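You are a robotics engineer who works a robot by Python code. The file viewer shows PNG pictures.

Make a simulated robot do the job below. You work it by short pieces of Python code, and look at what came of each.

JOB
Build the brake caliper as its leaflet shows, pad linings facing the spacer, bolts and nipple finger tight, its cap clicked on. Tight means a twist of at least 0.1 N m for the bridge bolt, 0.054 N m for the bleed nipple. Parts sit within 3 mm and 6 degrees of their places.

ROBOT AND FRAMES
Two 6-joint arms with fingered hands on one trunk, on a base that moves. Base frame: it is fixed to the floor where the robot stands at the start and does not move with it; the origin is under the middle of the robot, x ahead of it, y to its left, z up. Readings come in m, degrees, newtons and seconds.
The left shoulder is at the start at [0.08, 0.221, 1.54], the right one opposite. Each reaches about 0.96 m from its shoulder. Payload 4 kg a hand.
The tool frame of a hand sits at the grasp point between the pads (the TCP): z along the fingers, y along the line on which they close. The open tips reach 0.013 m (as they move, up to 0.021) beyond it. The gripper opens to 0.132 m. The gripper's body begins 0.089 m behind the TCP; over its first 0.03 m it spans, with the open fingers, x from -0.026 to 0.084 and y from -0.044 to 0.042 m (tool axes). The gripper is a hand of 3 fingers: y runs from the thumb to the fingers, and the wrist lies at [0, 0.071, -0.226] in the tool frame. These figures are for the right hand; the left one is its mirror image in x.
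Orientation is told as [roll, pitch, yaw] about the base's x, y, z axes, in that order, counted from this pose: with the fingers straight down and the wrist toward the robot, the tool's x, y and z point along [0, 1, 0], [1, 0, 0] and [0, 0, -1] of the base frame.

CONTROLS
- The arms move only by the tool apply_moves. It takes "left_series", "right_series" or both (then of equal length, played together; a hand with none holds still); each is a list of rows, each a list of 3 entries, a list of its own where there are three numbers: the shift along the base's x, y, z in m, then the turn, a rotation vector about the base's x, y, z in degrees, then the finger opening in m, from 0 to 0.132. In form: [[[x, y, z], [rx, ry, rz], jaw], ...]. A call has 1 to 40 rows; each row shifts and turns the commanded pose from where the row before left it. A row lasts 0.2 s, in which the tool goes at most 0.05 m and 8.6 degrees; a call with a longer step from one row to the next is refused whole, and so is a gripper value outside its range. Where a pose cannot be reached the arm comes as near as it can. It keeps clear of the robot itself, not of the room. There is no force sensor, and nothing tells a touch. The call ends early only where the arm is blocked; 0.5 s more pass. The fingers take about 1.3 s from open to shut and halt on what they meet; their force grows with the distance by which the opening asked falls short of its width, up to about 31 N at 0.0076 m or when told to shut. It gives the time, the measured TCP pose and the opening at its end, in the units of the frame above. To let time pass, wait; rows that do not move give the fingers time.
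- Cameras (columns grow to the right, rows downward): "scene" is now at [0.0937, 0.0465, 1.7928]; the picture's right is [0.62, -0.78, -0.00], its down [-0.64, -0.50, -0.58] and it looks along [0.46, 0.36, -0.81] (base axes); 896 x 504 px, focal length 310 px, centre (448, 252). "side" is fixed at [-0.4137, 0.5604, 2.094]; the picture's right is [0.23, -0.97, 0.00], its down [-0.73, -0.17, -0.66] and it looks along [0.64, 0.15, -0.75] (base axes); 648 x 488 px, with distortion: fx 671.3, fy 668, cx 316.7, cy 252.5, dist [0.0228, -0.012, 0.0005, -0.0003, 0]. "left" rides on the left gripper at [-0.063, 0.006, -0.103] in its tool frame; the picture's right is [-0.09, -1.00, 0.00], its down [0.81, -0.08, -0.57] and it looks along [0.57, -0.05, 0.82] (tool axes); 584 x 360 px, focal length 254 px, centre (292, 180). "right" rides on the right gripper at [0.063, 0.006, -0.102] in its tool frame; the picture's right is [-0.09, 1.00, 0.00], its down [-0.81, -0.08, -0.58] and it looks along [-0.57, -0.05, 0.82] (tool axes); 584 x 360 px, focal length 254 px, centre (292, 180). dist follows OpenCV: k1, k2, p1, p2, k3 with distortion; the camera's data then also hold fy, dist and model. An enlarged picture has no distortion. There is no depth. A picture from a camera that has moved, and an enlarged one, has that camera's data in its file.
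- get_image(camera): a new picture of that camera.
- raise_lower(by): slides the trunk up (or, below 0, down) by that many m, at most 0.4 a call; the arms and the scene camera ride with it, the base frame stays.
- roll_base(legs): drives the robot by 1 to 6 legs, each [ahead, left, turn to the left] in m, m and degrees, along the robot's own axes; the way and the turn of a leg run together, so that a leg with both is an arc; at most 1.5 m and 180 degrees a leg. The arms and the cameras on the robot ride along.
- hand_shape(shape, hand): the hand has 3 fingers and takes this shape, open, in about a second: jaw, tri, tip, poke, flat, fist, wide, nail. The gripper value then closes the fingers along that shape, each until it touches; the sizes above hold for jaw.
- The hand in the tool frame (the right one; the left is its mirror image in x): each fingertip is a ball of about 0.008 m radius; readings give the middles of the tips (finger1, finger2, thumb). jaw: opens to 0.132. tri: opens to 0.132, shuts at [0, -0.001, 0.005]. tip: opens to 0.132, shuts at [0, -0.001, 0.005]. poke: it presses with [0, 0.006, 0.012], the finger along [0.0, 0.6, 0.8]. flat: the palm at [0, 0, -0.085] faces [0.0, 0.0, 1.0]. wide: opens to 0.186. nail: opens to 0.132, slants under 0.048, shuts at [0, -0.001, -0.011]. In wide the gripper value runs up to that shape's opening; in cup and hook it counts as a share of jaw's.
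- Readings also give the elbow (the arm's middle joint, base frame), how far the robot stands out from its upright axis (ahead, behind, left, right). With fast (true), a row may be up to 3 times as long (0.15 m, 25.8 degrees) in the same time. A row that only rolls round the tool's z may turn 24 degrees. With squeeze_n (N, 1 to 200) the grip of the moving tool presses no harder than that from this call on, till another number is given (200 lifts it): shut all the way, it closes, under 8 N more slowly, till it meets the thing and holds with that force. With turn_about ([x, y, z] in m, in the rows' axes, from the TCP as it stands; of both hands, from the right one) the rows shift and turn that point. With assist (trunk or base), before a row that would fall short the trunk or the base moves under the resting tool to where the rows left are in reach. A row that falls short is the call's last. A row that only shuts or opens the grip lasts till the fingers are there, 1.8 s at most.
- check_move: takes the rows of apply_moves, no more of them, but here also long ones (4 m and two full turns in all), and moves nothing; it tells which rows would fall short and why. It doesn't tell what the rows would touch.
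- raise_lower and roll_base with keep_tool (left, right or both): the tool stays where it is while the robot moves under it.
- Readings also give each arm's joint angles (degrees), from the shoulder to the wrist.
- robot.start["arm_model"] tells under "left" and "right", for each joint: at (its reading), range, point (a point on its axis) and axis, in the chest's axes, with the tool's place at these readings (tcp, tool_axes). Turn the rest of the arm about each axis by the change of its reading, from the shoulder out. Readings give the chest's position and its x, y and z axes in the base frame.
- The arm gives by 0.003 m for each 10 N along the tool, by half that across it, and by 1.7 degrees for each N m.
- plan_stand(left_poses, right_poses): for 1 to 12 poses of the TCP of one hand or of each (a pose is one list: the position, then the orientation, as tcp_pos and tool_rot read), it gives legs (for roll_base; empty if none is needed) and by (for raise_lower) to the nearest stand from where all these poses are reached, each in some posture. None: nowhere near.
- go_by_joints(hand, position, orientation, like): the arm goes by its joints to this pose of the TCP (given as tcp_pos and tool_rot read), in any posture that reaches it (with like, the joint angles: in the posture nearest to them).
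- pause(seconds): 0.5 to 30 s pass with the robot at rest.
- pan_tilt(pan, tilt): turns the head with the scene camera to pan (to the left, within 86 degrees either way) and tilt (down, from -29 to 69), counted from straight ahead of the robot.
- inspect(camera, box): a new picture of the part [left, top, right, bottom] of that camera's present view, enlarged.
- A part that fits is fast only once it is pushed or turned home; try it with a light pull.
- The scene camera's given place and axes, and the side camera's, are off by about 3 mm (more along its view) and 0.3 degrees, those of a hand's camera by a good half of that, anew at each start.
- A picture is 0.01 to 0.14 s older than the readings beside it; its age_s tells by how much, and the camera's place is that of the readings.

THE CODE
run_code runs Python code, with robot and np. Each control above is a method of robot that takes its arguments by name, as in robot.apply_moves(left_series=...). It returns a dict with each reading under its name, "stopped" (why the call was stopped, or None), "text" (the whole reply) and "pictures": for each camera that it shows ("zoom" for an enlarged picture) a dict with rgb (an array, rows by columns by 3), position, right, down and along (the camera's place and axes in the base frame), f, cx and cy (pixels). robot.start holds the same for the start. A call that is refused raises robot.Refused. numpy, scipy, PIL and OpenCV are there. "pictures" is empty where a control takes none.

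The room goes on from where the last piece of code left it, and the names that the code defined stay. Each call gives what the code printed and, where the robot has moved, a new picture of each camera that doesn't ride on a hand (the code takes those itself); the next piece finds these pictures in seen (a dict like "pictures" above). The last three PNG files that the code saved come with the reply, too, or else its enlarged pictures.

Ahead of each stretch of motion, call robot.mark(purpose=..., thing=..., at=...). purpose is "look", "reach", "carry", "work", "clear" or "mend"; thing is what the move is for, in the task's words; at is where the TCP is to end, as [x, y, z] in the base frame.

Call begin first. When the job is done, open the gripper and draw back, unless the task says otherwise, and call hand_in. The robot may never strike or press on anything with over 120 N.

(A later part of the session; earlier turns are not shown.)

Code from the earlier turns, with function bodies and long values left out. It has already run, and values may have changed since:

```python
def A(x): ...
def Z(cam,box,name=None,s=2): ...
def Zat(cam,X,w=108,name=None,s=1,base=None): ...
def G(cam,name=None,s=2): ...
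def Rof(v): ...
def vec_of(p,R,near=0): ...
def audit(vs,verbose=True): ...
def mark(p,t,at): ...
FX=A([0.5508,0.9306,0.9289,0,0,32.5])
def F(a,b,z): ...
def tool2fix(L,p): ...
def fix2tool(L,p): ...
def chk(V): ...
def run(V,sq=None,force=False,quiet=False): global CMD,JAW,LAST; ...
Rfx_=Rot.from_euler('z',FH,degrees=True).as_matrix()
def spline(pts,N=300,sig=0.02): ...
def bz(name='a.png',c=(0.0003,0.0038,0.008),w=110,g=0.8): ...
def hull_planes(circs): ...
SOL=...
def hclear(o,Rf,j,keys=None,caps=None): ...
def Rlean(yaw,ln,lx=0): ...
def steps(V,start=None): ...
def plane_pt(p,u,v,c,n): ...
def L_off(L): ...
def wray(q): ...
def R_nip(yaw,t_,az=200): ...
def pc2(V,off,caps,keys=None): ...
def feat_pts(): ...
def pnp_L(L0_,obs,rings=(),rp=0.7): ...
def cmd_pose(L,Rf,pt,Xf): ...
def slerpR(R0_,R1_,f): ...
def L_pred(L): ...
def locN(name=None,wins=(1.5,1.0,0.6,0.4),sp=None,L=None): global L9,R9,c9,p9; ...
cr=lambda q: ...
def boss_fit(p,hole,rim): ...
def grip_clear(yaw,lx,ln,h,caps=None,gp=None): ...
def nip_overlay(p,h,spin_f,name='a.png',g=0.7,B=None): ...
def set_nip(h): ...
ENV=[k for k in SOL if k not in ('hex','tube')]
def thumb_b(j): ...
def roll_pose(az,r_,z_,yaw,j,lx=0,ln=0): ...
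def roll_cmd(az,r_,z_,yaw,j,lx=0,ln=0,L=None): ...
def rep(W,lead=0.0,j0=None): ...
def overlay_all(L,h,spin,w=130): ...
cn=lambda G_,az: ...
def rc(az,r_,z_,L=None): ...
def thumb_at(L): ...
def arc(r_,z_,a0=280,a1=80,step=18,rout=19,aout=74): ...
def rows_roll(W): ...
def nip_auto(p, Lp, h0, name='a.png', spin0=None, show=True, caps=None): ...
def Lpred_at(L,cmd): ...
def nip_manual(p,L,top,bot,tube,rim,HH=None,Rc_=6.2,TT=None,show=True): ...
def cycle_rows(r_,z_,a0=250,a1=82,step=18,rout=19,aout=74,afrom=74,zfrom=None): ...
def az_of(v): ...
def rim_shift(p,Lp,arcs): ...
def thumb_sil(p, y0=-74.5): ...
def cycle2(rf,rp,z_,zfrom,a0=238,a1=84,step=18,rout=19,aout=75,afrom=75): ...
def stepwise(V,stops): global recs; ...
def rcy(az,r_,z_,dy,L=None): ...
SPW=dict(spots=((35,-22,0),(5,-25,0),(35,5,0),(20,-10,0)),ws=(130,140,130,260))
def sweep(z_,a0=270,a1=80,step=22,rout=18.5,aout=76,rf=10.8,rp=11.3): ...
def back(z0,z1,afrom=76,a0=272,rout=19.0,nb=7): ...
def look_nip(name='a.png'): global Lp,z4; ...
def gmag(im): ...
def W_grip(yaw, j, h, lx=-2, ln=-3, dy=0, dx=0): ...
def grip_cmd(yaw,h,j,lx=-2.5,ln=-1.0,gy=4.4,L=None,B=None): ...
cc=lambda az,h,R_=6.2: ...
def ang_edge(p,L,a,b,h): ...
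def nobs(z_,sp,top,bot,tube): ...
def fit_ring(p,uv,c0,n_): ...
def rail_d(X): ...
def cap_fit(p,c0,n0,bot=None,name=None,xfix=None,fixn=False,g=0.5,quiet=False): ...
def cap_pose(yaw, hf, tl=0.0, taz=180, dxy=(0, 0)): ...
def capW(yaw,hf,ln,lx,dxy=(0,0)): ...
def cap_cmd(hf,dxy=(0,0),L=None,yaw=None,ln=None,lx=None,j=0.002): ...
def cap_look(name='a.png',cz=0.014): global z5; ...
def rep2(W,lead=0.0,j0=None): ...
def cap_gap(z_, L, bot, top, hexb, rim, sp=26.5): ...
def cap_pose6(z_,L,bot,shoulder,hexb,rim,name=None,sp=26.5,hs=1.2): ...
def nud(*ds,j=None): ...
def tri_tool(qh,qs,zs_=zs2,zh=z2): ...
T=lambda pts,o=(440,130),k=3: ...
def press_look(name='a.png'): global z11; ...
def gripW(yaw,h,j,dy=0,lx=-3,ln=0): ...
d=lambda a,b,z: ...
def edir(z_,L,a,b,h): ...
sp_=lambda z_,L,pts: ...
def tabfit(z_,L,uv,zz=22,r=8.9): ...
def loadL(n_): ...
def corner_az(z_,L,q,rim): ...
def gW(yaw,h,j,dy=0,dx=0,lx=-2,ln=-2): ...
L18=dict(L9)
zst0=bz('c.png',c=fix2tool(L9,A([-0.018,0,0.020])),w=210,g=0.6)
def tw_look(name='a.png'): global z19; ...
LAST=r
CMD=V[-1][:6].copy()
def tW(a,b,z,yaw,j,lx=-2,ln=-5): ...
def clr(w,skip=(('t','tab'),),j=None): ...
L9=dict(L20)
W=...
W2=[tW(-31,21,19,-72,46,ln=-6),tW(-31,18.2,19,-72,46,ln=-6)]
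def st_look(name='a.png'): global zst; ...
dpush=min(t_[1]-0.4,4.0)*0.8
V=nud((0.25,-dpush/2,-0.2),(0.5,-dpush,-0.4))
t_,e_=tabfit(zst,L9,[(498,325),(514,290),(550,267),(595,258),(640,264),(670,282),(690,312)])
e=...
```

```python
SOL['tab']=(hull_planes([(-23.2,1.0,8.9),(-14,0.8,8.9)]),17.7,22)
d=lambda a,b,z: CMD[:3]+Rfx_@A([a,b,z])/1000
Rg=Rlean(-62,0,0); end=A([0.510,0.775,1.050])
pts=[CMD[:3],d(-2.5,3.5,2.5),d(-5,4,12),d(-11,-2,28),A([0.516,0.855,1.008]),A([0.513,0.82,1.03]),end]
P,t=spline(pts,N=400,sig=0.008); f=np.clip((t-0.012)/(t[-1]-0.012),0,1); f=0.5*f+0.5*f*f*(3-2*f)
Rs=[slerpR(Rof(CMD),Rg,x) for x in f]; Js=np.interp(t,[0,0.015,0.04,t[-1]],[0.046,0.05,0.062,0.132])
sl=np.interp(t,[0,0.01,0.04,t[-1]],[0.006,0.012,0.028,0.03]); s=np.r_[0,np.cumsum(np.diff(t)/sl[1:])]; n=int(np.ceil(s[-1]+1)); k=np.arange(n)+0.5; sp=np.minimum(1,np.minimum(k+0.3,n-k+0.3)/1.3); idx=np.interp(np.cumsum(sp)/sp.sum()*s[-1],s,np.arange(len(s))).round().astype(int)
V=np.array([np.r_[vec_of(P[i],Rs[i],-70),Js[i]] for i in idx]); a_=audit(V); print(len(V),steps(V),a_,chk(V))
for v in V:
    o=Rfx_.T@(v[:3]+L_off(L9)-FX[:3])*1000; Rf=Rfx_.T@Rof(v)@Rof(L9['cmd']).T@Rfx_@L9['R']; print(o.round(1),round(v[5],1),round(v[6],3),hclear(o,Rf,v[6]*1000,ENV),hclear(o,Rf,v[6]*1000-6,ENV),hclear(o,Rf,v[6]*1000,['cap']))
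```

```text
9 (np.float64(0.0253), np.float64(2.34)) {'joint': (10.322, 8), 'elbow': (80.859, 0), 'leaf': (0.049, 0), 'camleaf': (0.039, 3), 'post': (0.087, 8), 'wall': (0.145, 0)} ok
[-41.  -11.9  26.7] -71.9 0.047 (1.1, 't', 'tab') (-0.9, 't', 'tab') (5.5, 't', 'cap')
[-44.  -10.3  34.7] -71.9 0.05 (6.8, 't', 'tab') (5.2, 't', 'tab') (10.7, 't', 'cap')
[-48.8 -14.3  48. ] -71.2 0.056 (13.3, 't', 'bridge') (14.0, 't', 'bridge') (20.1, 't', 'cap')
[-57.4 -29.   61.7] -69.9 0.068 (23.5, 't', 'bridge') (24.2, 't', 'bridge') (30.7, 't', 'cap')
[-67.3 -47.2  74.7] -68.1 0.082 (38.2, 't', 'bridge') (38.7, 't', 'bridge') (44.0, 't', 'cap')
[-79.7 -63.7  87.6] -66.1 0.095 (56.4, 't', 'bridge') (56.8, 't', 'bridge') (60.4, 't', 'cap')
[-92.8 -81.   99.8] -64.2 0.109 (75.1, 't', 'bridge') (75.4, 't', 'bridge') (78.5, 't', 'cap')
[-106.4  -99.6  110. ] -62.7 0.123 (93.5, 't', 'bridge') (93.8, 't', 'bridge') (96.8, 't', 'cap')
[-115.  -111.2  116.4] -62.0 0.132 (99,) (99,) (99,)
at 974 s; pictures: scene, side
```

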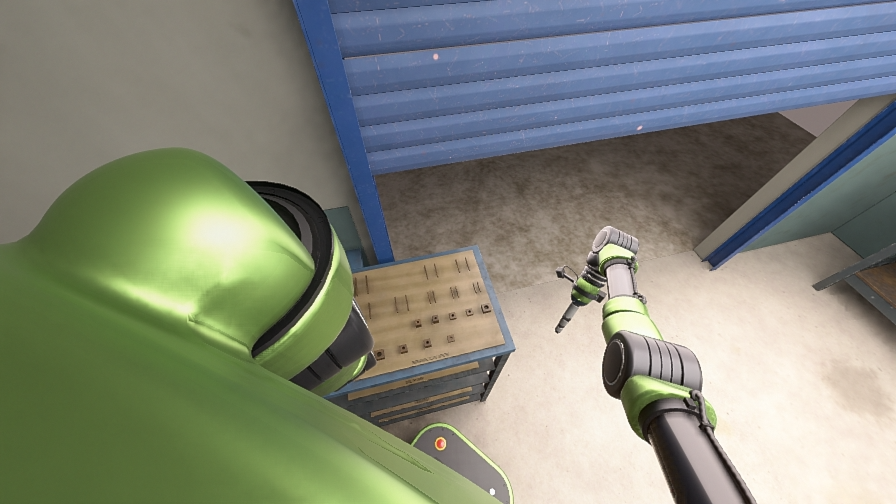

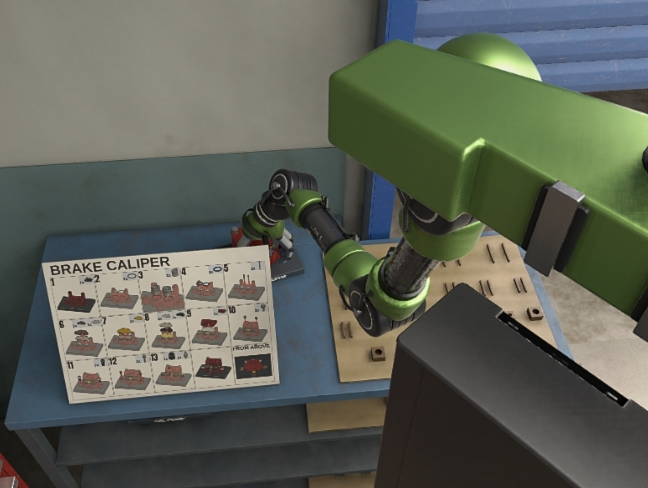

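```python
V[0,:3]=d(-1.8,2.6,0.6); Vall=V.copy(); print(chk(Vall))
mark('clear','spacer',Vall[-1]); r=run(Vall,sq=200,force=True); print(LAST['left_opening'],LAST['right_opening'])
Lp=L_pred(L9); locN(None,sp=SPW,L=Lp,wins=(2.5,1.5,1.0,0.6,0.4)); L21=dict(L9)
z21=bz('a.png',c=fix2tool(L21,A([-0.036,0,0.010])),w=98,g=0.6); zf=bz('b.png',c=fix2tool(L21,A([-0.008,0,0.018])),w=200,g=0.7); Zat('side',F(0,0,0.02),108,'c.png',2)
```

```text
ok
t 976.1 stop None | tcp [0.5125 0.7734 1.0456] tilt [ 0.28 -0.31] yaw -61.8 | meas-cmd mm [ 2.5 -1.6 -4.4] [ 0.28 -0.31  0.2 ] | open 0.1311 trunk 1.5797
0.1311 0.1318
part at [ 105.76 -119.96   71.84] a [ 0.9964 -0.0849  0.0052] up [ 0.0048 -0.0044 -1.    ] n 417 inl 261 med 0.086 g [18.8  24.15  1.88  9.97  4.45  3.53 12.  ]
tool [-115.84 -110.72  116.01    0.23   -0.3   -94.87] vs pred [-0.87  0.51 -0.41]
at 976 s; pictures: scene, side, a.png, b.png, c.png
```

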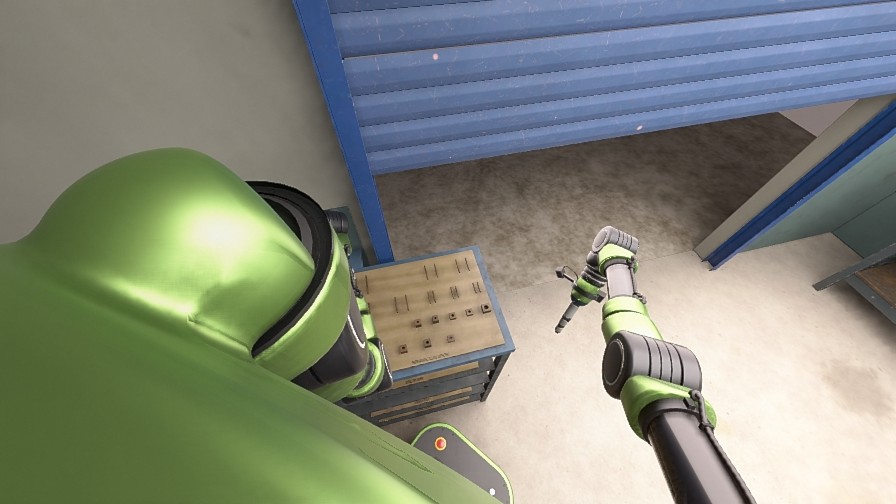

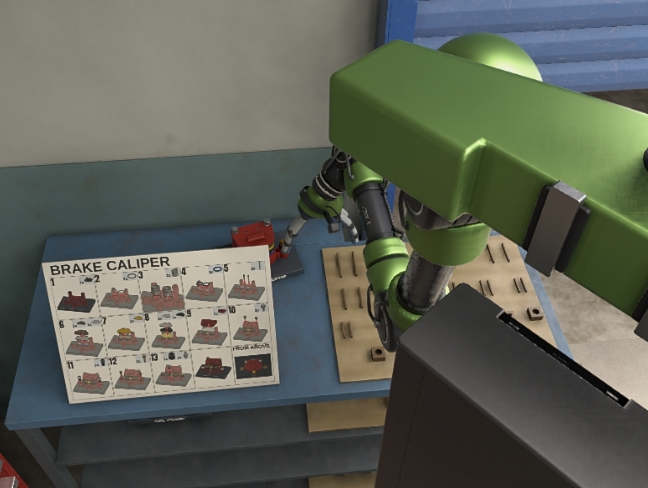

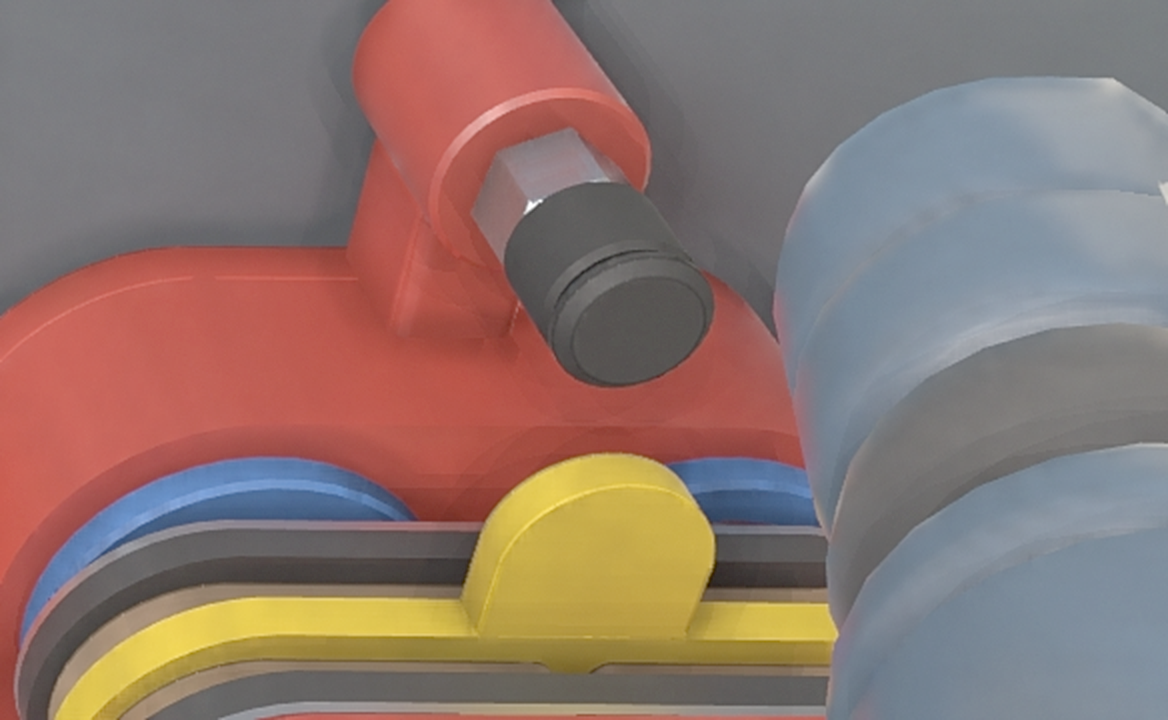

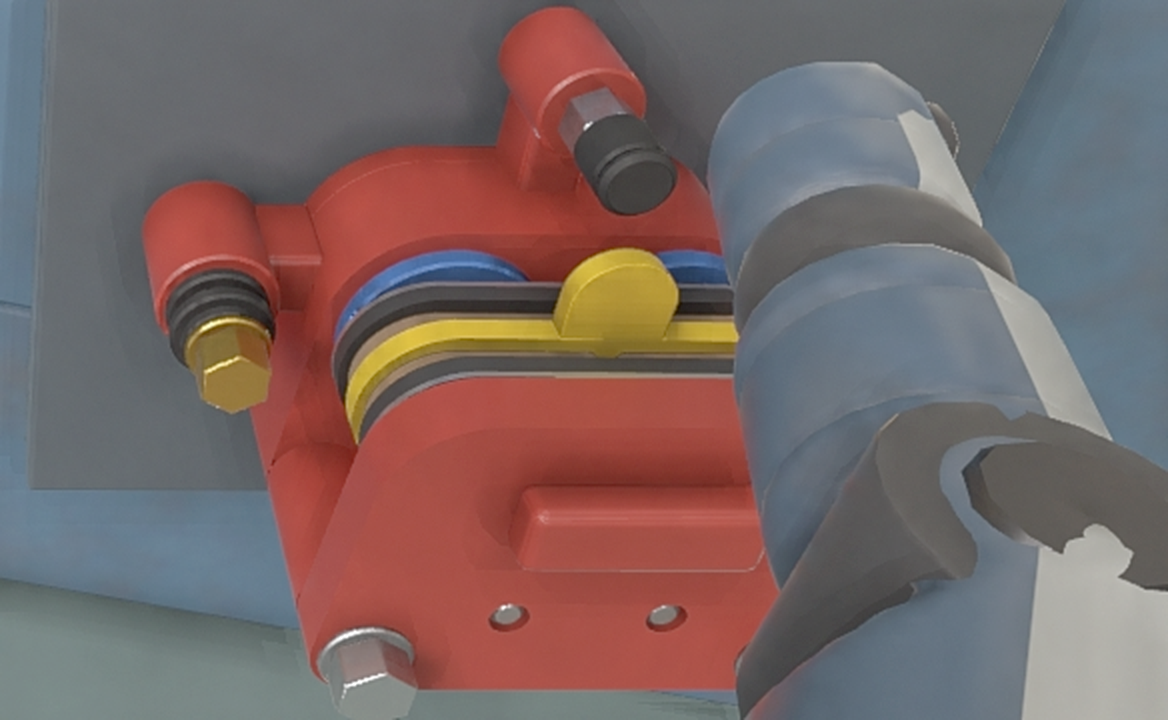

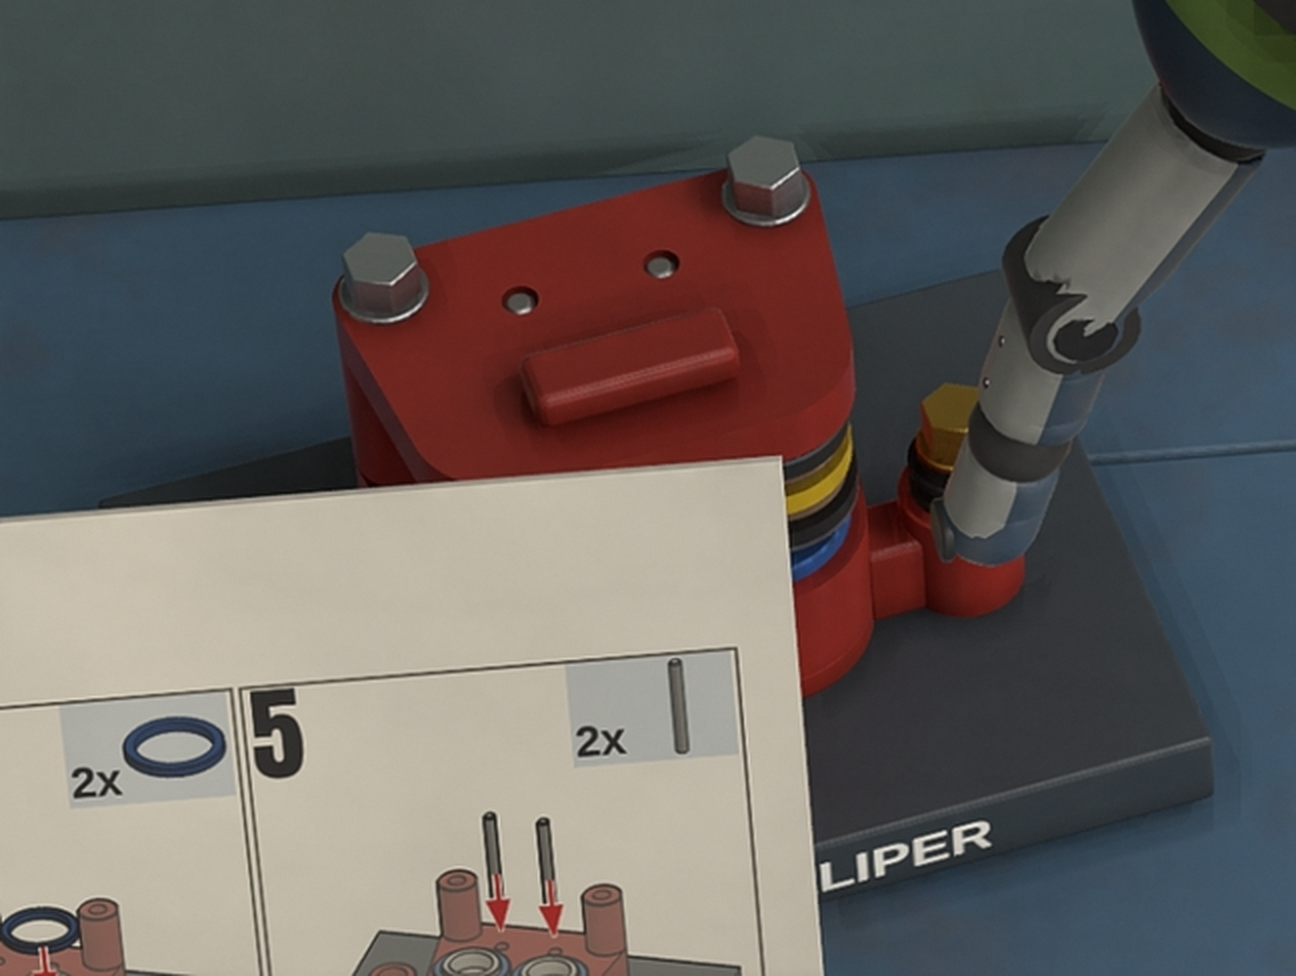

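```python
print('tab',tabfit(z21,L21,[(497,570),(525,522),(570,492),(625,482),(672,493),(705,520),(716,550)]))
print('spacer',edir(z21,L21,(290,635),(830,641),22),'padA',edir(z21,L21,(220,519),(820,526),8),'padB',edir(z21,L21,(300,671),(825,677),27),'body',edir(z21,L21,(200,278),(352,280),2))
g21=cap_gap(z21,L21,[(505,255),(511,232),(532,207),(562,189),(598,182),(628,186),(645,197)],[(572,342),(583,308),(612,283),(650,275),(685,286),(701,314),(686,352),(650,376),(612,381),(583,368)],{150:(571,127),210:(498,151),270:(472,214)},[(440,200),(451,165),(482,130),(528,105),(572,98),(615,110),(638,135)])
Z('scene',[350,235,530,385],'a.png',1); G('left','b.png'); Z('side',[310,225,590,390],'c.png',2)
```

```text
tab (array([-23.4,   0.9]), 0.21)
spacer (89.4, 46.39, [[-15.9, -23.8], [-15.4, 22.5]]) padA (89.4, 53.63, [[-17.5, -26.5], [-17.0, 27.1]]) padB (89.4, 44.36, [[-16.1, -24.4], [-15.6, 19.9]]) body (89.4, 13.17, [[-39.1, -30.8], [-38.9, -17.6]])
off [ 0.09 -0.04] foot h 9.67 top h 22.25 spin 23.1 rms 0.12
at 976 s; pictures: a.png, b.png, c.png
```

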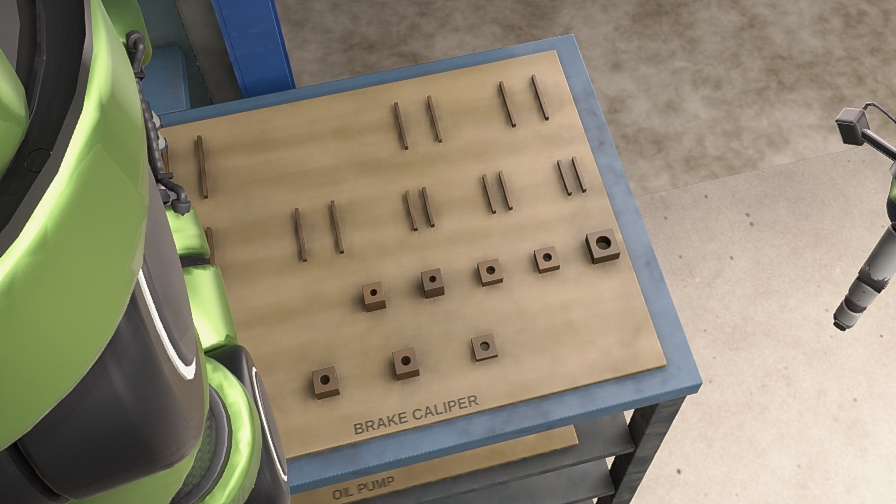

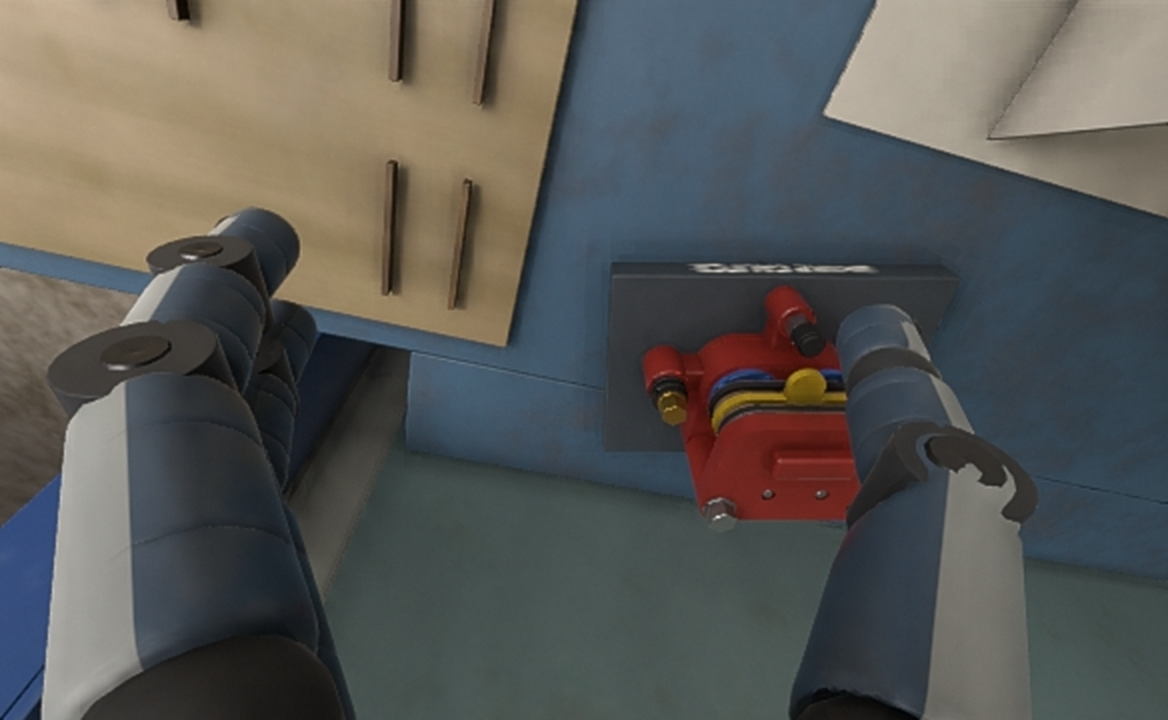

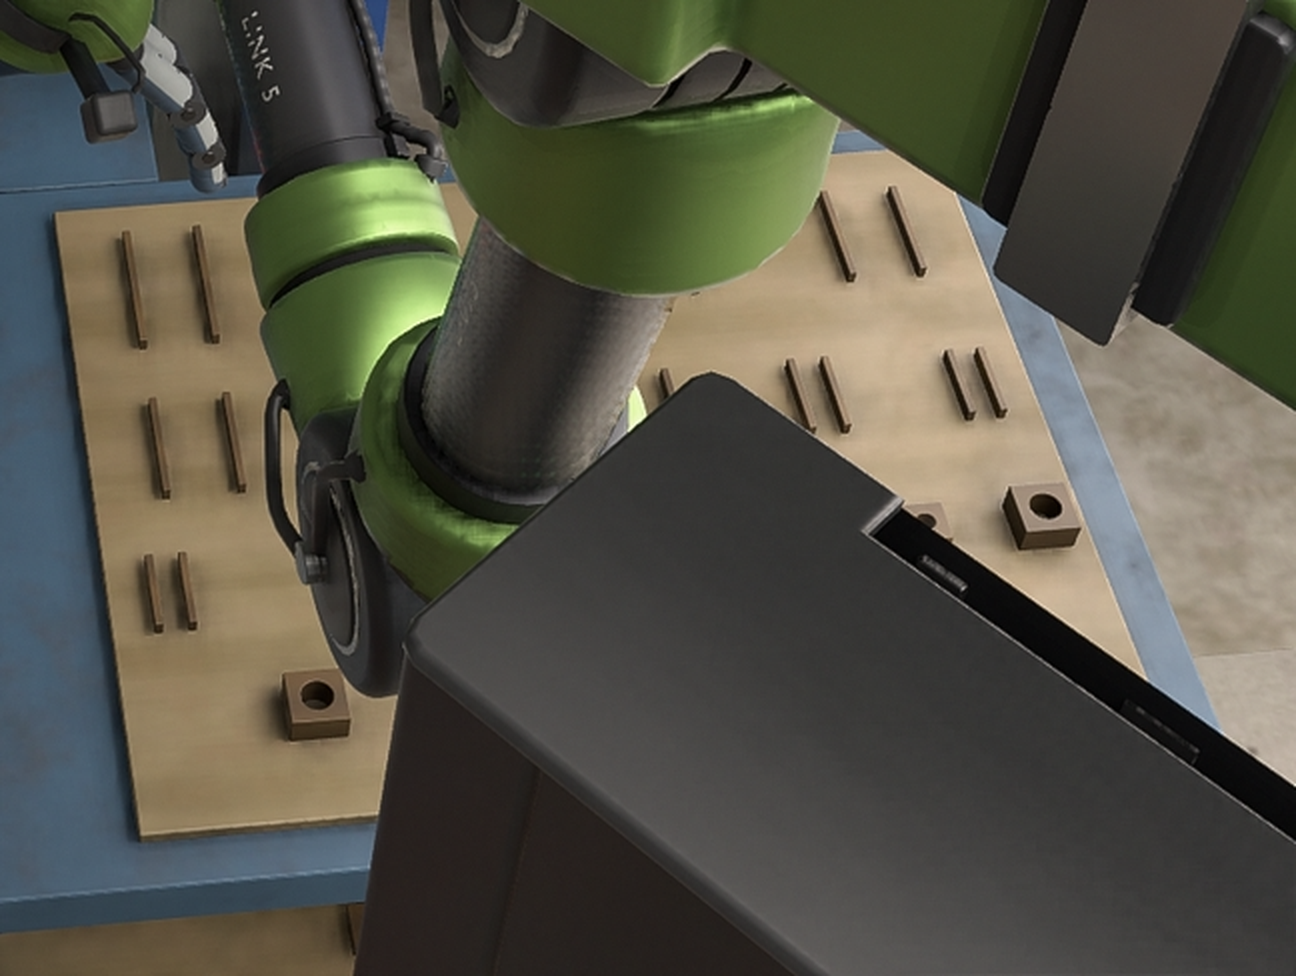

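Request:
hand_in()

```text
Handed in.
```

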